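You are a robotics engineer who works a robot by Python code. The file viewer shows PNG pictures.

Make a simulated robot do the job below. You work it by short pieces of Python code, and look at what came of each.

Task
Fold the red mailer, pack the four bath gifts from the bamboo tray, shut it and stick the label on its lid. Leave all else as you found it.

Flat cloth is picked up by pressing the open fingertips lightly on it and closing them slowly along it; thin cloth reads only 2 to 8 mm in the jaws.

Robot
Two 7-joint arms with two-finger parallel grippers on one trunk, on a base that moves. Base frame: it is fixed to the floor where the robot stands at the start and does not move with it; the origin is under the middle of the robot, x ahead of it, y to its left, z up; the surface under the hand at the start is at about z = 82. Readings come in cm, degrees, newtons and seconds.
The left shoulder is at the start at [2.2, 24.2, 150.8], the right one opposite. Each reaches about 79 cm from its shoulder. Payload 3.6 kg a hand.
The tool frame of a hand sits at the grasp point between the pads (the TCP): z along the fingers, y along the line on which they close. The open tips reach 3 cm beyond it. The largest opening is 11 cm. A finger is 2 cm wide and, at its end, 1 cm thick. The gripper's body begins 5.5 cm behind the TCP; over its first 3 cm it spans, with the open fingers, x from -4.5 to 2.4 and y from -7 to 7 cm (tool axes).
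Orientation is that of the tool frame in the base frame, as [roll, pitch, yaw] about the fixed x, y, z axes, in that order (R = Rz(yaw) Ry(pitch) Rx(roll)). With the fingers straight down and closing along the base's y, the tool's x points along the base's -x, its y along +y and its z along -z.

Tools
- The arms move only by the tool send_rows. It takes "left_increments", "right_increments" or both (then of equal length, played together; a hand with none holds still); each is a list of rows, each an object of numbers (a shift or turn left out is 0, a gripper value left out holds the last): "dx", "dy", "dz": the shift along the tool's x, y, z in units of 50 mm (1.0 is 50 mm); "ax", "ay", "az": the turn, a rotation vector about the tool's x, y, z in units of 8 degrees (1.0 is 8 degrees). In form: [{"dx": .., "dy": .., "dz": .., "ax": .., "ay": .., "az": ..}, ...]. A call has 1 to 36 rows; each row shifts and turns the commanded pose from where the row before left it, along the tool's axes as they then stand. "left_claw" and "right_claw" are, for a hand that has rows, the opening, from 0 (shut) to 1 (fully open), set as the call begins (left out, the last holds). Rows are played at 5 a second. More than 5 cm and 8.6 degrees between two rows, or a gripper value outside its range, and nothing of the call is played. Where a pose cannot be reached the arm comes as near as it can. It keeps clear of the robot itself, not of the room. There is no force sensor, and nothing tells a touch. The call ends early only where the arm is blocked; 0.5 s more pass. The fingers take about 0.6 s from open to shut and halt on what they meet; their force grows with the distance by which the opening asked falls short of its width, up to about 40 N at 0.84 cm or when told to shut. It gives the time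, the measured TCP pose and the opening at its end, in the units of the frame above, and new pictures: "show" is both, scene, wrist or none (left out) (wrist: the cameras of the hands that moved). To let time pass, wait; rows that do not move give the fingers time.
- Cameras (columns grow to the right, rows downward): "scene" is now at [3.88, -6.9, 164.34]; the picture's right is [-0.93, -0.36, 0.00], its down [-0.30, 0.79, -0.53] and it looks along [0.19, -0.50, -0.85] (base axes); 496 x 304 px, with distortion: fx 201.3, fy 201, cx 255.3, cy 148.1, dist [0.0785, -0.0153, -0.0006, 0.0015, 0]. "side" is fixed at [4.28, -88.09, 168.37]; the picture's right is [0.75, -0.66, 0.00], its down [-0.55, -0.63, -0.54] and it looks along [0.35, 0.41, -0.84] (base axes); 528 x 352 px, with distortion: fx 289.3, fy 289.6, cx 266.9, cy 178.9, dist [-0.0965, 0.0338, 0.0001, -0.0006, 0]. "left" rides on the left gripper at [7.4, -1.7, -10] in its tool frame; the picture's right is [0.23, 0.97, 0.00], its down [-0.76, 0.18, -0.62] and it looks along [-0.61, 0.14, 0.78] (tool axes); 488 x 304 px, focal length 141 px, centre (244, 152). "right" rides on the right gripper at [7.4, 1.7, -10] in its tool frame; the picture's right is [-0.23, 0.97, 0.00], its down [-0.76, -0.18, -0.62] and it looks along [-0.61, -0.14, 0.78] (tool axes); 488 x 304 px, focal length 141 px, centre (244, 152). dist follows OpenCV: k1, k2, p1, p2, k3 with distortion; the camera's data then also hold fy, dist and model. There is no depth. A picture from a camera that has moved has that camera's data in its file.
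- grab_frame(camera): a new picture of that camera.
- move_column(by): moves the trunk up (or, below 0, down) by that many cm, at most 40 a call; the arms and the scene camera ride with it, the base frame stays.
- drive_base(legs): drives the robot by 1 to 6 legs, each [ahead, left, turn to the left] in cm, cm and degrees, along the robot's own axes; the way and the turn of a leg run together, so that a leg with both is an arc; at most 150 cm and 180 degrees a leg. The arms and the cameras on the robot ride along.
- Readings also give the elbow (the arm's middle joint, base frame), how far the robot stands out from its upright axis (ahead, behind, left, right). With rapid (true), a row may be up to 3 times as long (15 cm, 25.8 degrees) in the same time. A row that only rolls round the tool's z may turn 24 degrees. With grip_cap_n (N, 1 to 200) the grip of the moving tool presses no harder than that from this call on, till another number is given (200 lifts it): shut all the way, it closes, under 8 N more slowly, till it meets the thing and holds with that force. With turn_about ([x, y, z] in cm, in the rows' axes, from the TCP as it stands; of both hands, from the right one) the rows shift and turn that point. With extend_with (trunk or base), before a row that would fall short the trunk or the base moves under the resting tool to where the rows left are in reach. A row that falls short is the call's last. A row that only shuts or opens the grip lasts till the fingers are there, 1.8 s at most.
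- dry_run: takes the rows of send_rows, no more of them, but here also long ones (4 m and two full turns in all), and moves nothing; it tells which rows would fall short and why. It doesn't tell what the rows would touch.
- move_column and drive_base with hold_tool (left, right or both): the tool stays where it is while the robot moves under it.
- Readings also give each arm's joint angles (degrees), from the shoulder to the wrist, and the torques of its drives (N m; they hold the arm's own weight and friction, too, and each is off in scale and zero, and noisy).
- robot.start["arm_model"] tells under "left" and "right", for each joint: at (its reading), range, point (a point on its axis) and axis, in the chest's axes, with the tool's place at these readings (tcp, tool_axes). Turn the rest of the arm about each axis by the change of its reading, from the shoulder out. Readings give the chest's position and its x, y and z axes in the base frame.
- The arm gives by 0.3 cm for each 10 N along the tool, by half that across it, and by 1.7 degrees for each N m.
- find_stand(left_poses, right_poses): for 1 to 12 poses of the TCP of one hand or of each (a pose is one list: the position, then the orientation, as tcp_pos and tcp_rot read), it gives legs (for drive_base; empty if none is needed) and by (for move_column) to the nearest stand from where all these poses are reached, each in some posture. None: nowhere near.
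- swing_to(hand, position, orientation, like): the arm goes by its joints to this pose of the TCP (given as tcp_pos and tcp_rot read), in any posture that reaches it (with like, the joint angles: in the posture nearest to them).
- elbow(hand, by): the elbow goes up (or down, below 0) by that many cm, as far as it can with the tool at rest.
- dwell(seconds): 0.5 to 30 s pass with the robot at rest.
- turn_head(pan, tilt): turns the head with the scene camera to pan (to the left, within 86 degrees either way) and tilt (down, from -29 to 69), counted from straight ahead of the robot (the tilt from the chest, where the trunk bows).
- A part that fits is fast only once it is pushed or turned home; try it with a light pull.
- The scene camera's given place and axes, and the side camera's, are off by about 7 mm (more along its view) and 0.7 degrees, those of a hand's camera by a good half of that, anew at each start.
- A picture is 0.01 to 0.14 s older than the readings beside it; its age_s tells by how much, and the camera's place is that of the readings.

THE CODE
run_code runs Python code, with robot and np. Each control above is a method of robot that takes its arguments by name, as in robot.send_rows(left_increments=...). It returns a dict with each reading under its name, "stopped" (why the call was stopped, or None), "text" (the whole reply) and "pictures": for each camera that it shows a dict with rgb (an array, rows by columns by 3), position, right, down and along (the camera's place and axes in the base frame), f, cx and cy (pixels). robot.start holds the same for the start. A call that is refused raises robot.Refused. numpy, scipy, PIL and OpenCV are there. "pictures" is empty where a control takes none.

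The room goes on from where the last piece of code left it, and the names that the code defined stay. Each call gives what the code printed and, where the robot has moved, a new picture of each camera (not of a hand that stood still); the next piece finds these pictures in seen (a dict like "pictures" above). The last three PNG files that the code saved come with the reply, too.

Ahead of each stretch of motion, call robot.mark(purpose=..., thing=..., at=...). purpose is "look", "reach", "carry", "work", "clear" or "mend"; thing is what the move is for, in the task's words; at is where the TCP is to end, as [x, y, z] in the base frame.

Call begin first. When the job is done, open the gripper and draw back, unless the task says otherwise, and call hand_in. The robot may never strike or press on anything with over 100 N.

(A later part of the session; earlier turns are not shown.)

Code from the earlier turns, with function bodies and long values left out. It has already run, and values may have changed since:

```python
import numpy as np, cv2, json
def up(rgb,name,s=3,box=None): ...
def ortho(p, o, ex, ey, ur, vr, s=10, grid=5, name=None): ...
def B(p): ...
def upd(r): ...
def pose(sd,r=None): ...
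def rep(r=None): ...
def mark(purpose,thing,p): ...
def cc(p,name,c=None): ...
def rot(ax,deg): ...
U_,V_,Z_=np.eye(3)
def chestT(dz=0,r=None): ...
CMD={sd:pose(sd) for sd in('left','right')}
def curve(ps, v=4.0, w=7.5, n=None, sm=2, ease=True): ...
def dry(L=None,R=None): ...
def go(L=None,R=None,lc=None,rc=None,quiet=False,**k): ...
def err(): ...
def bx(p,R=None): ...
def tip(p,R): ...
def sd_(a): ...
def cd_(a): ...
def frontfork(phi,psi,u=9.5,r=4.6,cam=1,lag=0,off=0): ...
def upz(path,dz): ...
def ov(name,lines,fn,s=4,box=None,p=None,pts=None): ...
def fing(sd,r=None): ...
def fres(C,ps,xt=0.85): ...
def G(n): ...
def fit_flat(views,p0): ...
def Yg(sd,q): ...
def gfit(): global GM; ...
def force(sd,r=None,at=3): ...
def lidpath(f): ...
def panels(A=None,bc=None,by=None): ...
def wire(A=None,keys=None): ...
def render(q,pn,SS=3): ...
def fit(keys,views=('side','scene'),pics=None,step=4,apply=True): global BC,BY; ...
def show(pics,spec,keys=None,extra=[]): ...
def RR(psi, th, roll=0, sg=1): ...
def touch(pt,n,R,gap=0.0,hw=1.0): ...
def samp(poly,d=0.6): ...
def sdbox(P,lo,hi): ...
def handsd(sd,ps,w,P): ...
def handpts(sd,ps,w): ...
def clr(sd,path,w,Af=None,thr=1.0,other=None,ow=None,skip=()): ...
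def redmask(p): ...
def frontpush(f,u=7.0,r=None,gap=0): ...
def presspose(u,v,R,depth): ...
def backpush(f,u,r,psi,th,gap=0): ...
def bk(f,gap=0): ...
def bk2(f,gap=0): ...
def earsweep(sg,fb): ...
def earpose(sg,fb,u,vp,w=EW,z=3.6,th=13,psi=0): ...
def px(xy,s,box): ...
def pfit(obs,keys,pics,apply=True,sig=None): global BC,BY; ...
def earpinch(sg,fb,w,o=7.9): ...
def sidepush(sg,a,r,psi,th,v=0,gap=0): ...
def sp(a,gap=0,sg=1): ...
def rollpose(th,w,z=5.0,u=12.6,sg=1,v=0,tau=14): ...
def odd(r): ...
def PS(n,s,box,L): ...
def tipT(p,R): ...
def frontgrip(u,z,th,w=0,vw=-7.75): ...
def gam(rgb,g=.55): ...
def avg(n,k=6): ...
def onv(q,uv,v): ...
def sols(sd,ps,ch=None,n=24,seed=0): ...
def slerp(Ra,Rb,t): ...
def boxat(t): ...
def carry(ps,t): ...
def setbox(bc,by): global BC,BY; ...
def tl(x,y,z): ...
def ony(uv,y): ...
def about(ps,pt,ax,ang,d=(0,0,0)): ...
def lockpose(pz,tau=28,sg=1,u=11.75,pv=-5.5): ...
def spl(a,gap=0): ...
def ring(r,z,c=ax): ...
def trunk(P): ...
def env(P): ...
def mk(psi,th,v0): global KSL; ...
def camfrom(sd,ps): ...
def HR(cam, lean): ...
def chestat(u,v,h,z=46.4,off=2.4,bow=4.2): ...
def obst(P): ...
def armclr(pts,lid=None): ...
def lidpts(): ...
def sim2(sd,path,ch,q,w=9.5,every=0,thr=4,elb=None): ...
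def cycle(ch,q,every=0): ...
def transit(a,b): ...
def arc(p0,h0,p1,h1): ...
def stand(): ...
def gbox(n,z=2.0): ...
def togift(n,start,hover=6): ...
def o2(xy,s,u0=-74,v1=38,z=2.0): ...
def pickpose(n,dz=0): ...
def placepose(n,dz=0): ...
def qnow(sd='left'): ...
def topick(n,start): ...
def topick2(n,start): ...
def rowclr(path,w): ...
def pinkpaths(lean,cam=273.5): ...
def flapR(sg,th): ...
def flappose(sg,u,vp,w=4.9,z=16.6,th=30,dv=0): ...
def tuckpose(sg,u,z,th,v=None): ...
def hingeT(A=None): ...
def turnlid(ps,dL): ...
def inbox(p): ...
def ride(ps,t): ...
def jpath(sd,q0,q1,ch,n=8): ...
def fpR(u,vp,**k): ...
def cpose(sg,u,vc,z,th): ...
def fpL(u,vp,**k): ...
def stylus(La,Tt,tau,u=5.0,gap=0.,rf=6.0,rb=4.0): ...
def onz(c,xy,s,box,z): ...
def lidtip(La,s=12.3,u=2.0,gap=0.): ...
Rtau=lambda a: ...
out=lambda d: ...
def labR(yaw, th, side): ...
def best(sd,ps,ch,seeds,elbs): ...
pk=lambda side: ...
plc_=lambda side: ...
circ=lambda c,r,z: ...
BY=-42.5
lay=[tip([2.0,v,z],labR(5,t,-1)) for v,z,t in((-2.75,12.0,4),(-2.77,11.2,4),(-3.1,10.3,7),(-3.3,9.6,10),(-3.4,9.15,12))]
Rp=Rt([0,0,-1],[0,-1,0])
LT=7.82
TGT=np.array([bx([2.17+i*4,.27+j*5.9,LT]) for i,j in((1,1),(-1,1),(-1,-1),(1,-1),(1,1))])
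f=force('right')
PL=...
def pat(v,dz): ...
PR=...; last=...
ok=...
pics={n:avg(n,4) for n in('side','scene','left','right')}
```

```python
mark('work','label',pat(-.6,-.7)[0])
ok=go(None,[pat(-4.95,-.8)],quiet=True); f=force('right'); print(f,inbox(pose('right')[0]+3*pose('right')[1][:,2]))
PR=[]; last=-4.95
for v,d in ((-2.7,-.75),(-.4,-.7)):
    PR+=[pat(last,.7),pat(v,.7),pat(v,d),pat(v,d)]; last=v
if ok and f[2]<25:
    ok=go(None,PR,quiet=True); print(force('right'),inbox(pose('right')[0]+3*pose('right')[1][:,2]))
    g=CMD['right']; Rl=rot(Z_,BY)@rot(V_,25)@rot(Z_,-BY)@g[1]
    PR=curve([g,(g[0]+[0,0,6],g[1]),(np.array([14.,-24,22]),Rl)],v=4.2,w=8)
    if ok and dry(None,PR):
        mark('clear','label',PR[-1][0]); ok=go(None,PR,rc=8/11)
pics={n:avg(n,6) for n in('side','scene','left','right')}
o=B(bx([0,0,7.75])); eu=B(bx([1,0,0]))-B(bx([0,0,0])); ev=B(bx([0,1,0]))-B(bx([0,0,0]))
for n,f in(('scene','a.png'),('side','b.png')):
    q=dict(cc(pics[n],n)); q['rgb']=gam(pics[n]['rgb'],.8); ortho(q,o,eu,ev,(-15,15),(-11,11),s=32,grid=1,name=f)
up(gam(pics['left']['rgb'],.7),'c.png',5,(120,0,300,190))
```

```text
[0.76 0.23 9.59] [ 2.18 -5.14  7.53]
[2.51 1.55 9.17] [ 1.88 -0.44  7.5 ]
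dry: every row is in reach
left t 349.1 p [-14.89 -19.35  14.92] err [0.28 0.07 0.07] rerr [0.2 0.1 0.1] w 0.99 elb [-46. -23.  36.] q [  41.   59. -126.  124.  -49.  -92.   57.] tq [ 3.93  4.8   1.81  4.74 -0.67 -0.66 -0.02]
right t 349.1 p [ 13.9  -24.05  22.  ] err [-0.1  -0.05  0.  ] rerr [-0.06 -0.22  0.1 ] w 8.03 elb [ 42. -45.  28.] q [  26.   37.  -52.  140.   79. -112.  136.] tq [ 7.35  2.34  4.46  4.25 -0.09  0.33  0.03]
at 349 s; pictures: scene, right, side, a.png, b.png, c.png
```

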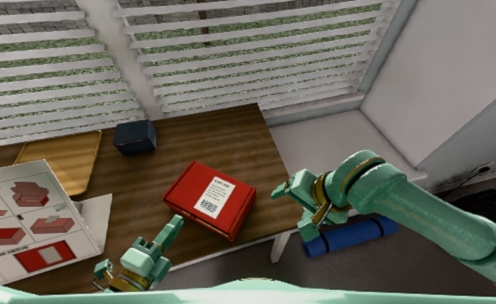

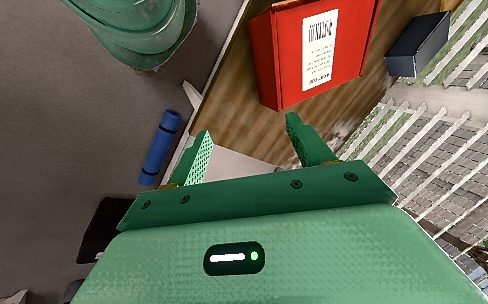

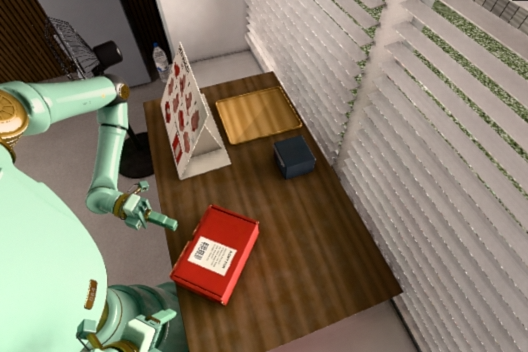

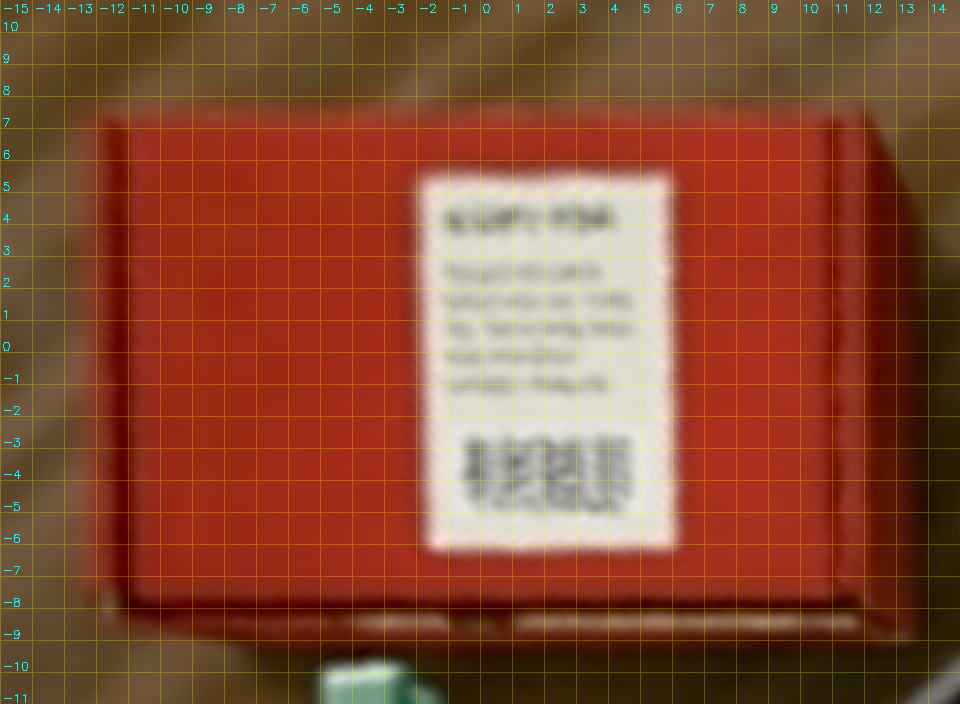

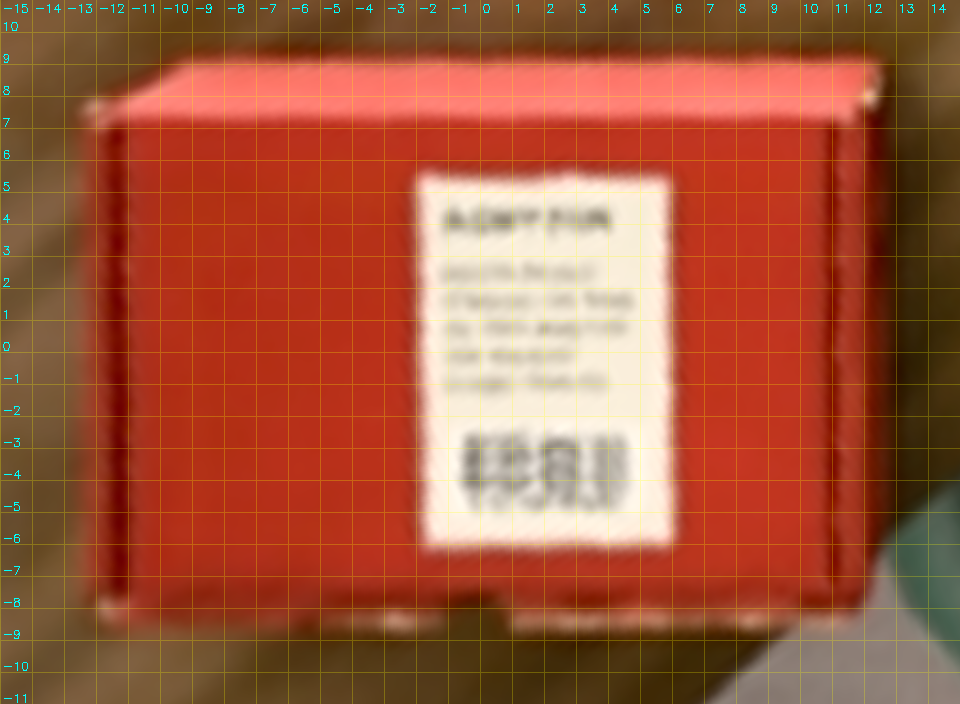

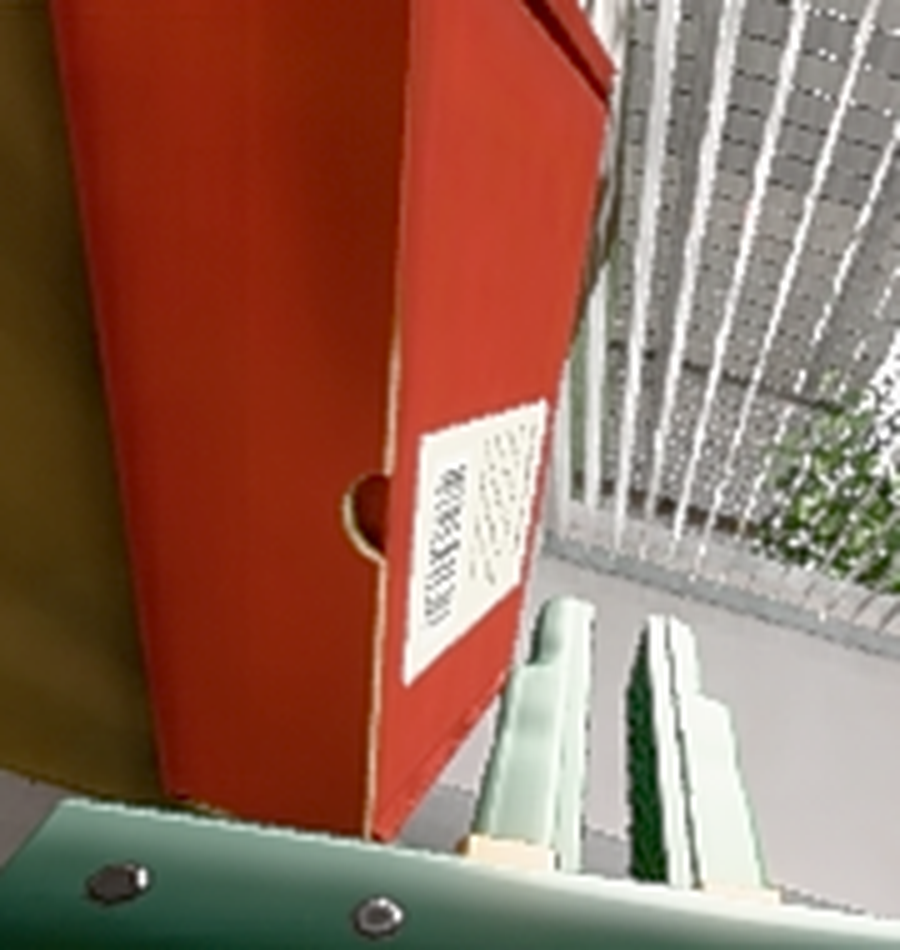

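```python
g=CMD['left']; PL=curve([g,(np.array([-26.,-22,22]),g[1])],v=4.2)
sim2('left',PL,chestT(),qnow(),8)
if dry(PL,None):
    mark('clear','label',PL[-1][0]); ok=go(PL,None,lc=8/11)
pics={n:avg(n,6) for n in('side','scene','left','right')}
s0=np.asarray(robot.start['pictures']['side']['rgb']); s1=pics['side']['rgb']
im=np.concatenate([s0[20:340,110:420],s1[20:340,110:420]],1); up(gam(im,.8),'a.png',2.2)
up(gam(pics['right']['rgb'],.7),'b.png',7,(240,0,390,125)); up(gam(pics['scene']['rgb'],.7),'c.png',9,(155,150,265,250))
```

```text
worst {'card': (20.3, 0), 'disp': (44.0, 0), 'blind': (56.7, 0), 'table': (16.9, 0), 'box': (22.6, 0), 'hcard': (15.4, 0), 'hdisp': (34.5, 0), 'hblind': (55.0, 0), 'hbox': (5.9, 0), '-e': (-0.0, 4), 'j4': (9.8, 4)}
dry: every row is in reach
left t 350.4 p [-25.71 -21.84  22.08] err [0.29 0.16 0.08] rerr [-0.1  0.2  0.1] w 8.03 elb [-55. -31.  48.] q [  37.   89. -126.  135.  -74.  -80.   66.] tq [ 0.59  7.54  0.96  3.85 -0.46 -0.78  0.02]
right t 350.4 p [ 13.92 -24.07  21.99] err [-0.08 -0.07 -0.01] rerr [ 0.07 -0.07 -0.  ] w 8.03 elb [ 42. -45.  28.] q [  26.   37.  -52.  140.   79. -112.  136.] tq [8.42 1.14 4.12 4.07 0.06 0.23 0.01]
at 350 s; pictures: scene, left, side, a.png, b.png, c.png
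```

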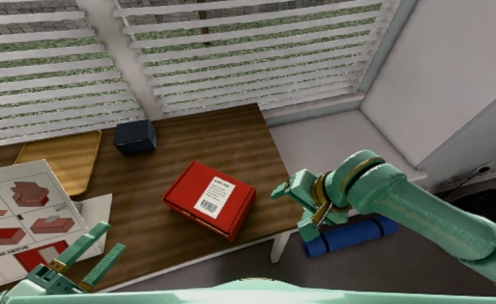

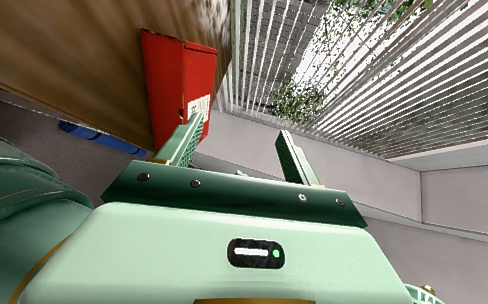

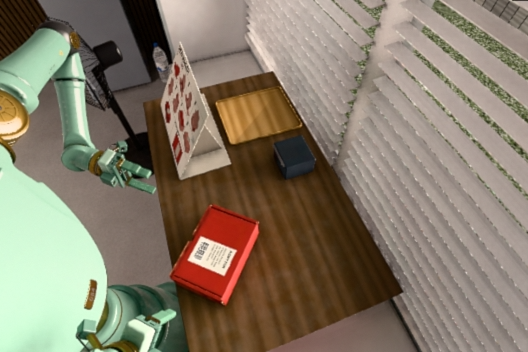

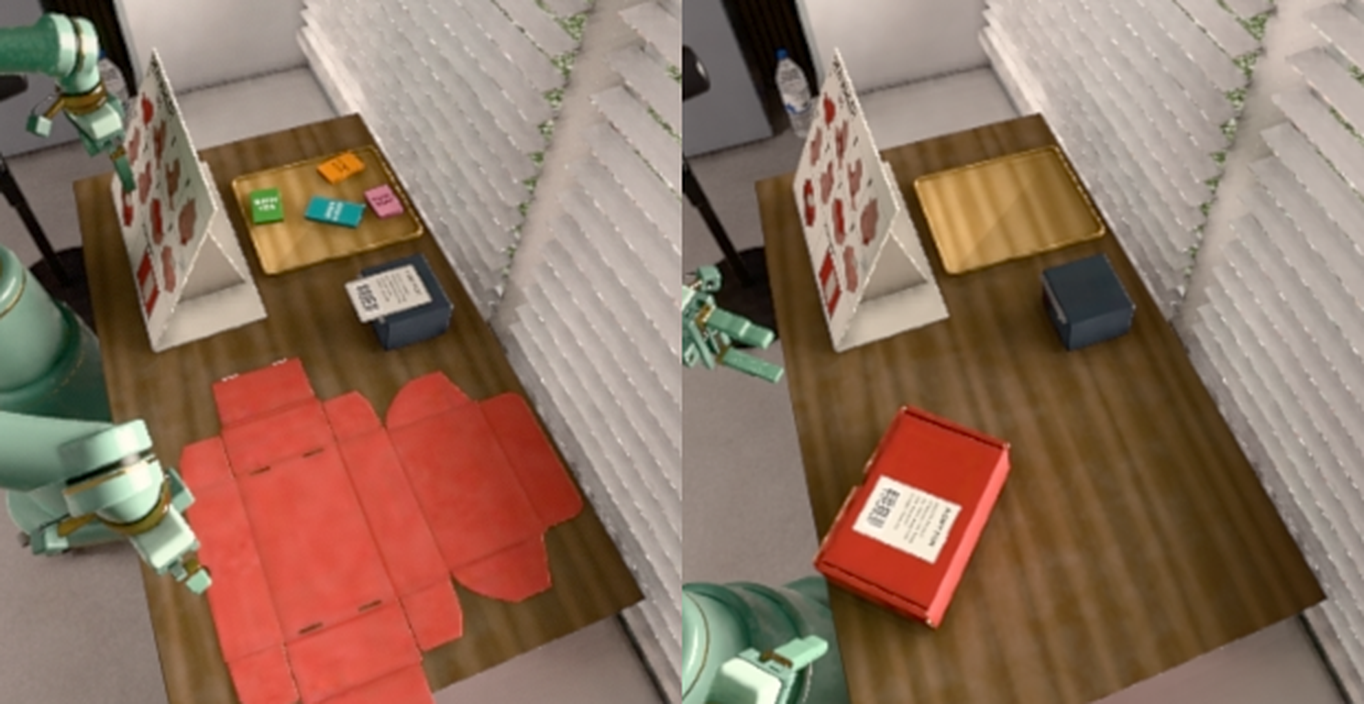

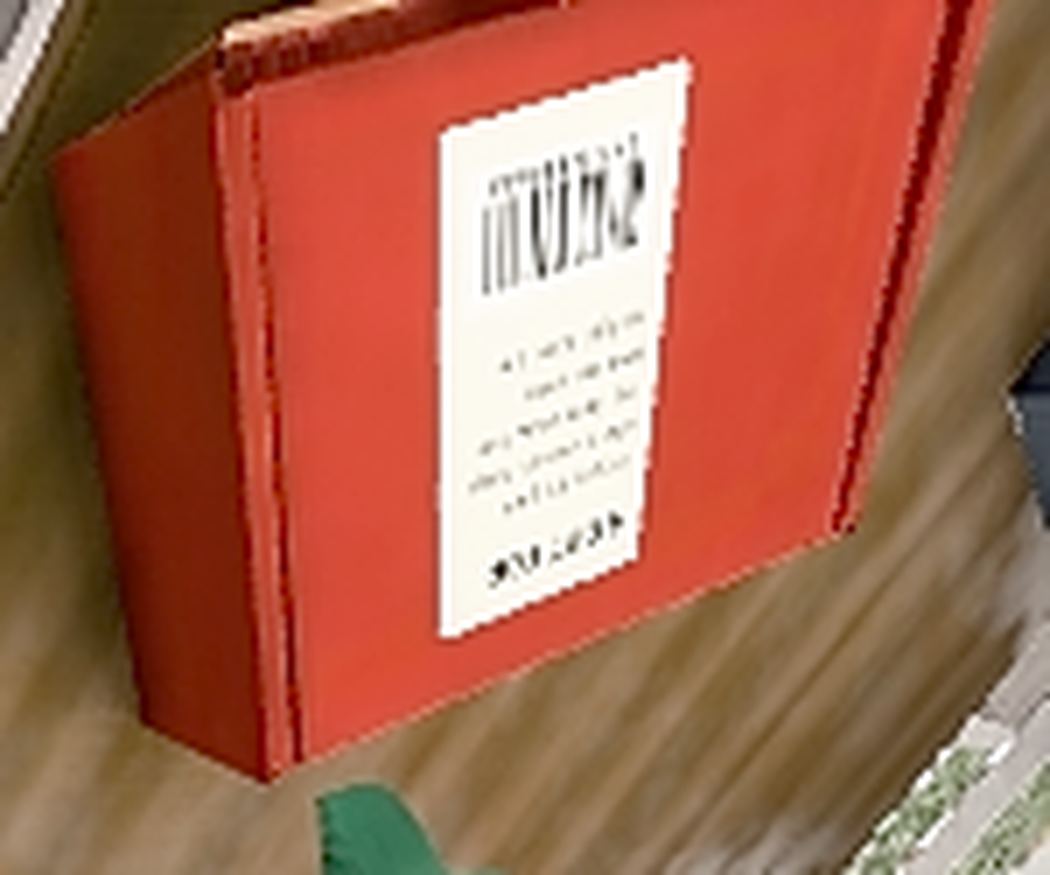

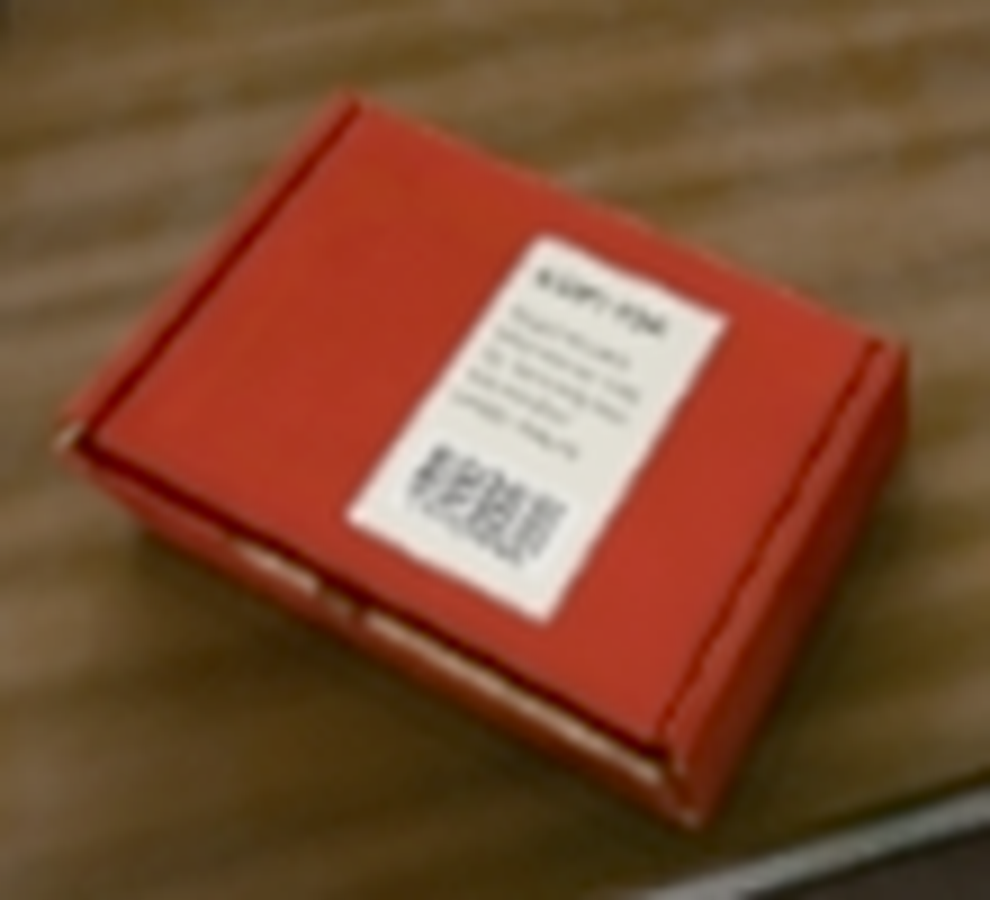

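```python
b4=pics
r=upd(robot.dwell(seconds=5)); rep()
pics={n:avg(n,6) for n in('side','scene','left','right')}
for n,bo in(('side',(165,200,270,310)),('right',(240,0,390,125)),('left',(130,20,230,150))):
    a_=np.asarray(b4[n]['rgb'],np.float32)[bo[1]:bo[3],bo[0]:bo[2]].mean(2); b_=np.asarray(pics[n]['rgb'],np.float32)[bo[1]:bo[3],bo[0]:bo[2]].mean(2)
    print(n,np.round(cv2.phaseCorrelate(a_,b_)[0],2),round(float(np.abs(a_-b_).mean()),2))
up(gam(pics['left']['rgb'],.7),'a.png',8,(125,15,240,150)); up(gam(pics['side']['rgb'],.7),'b.png',9,(165,200,275,310))
```

```text
t 355.4 stopped None robot [ -2.22 -49.4 ] -36.8 chest z 133.77
left [-25.7  -21.84  22.06] z [ 0.59  0.78 -0.21] x [-0.8   0.61  0.  ] w 8.03 elb [-54.41 -30.68  48.49] q [36.9, 88.9, -126.4, 134.6, -74.4, -80.6, 66.1]
right [ 13.91 -24.07  22.  ] z [-0.31  0.29 -0.91] x [-0.67 -0.74 -0.  ] w 8.03 elb [ 41.53 -45.09  28.46] q [26.5, 36.9, -51.8, 139.8, 78.9, -111.9, 136.4]
side [0.   0.01] 0.33
right [0.07 0.51] 2.01
left [-0.19  0.61] 3.57
at 355 s; pictures: scene, side, a.png, b.png
```

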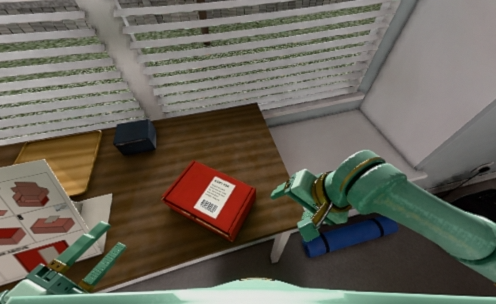

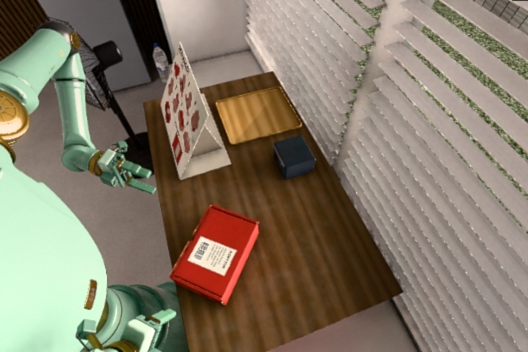

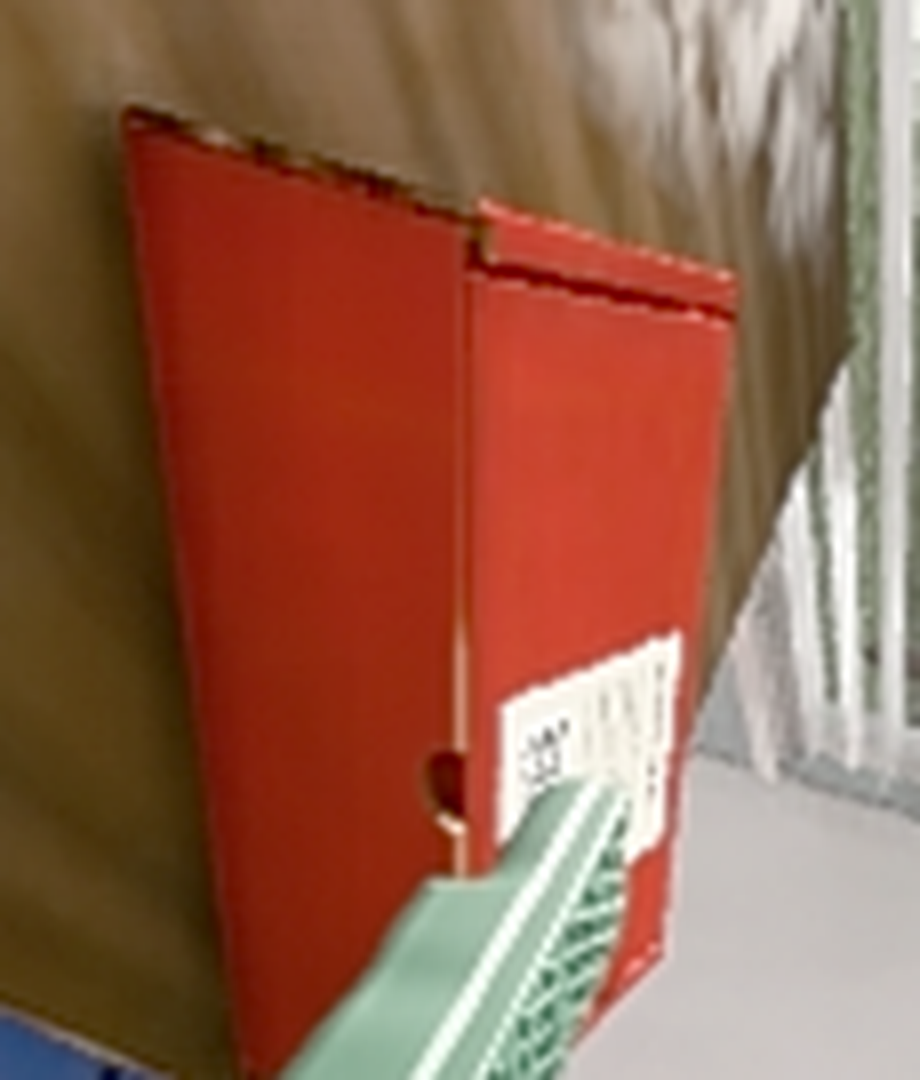

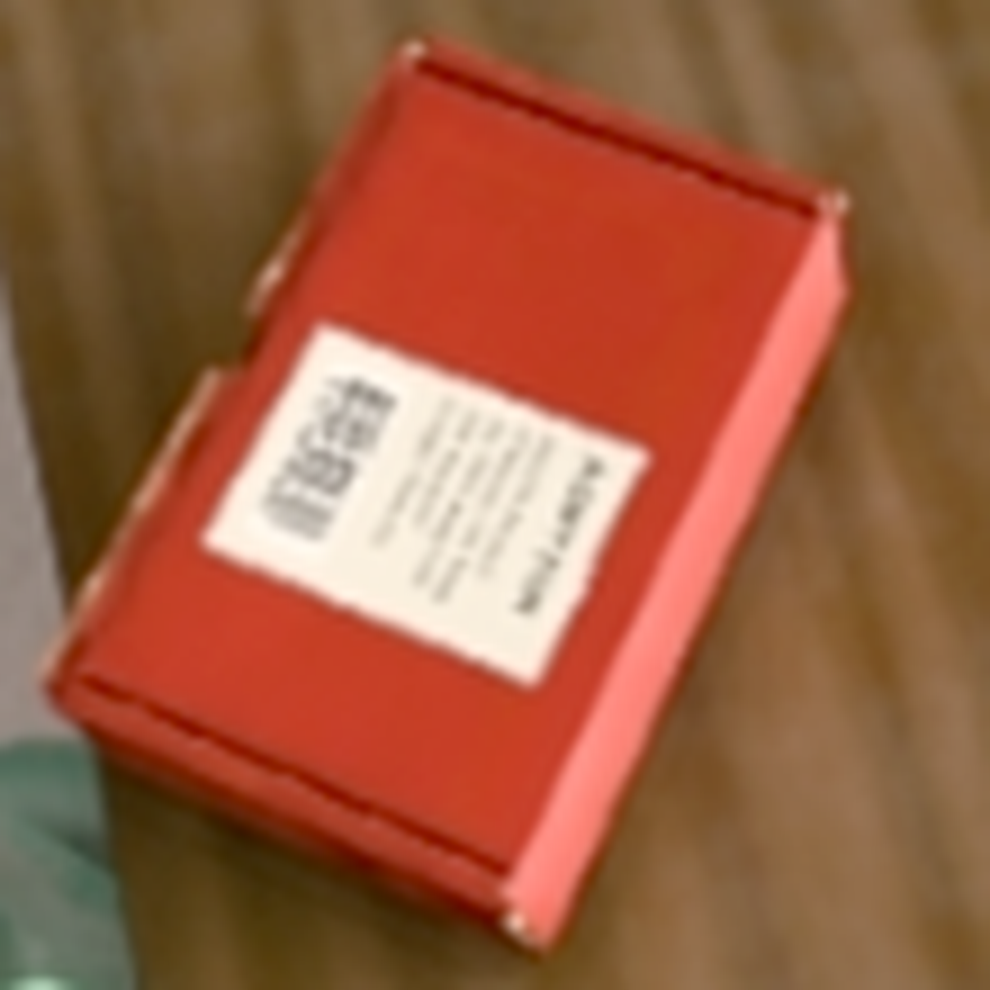

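Request:
hand_in()

```text
Handed in.
```

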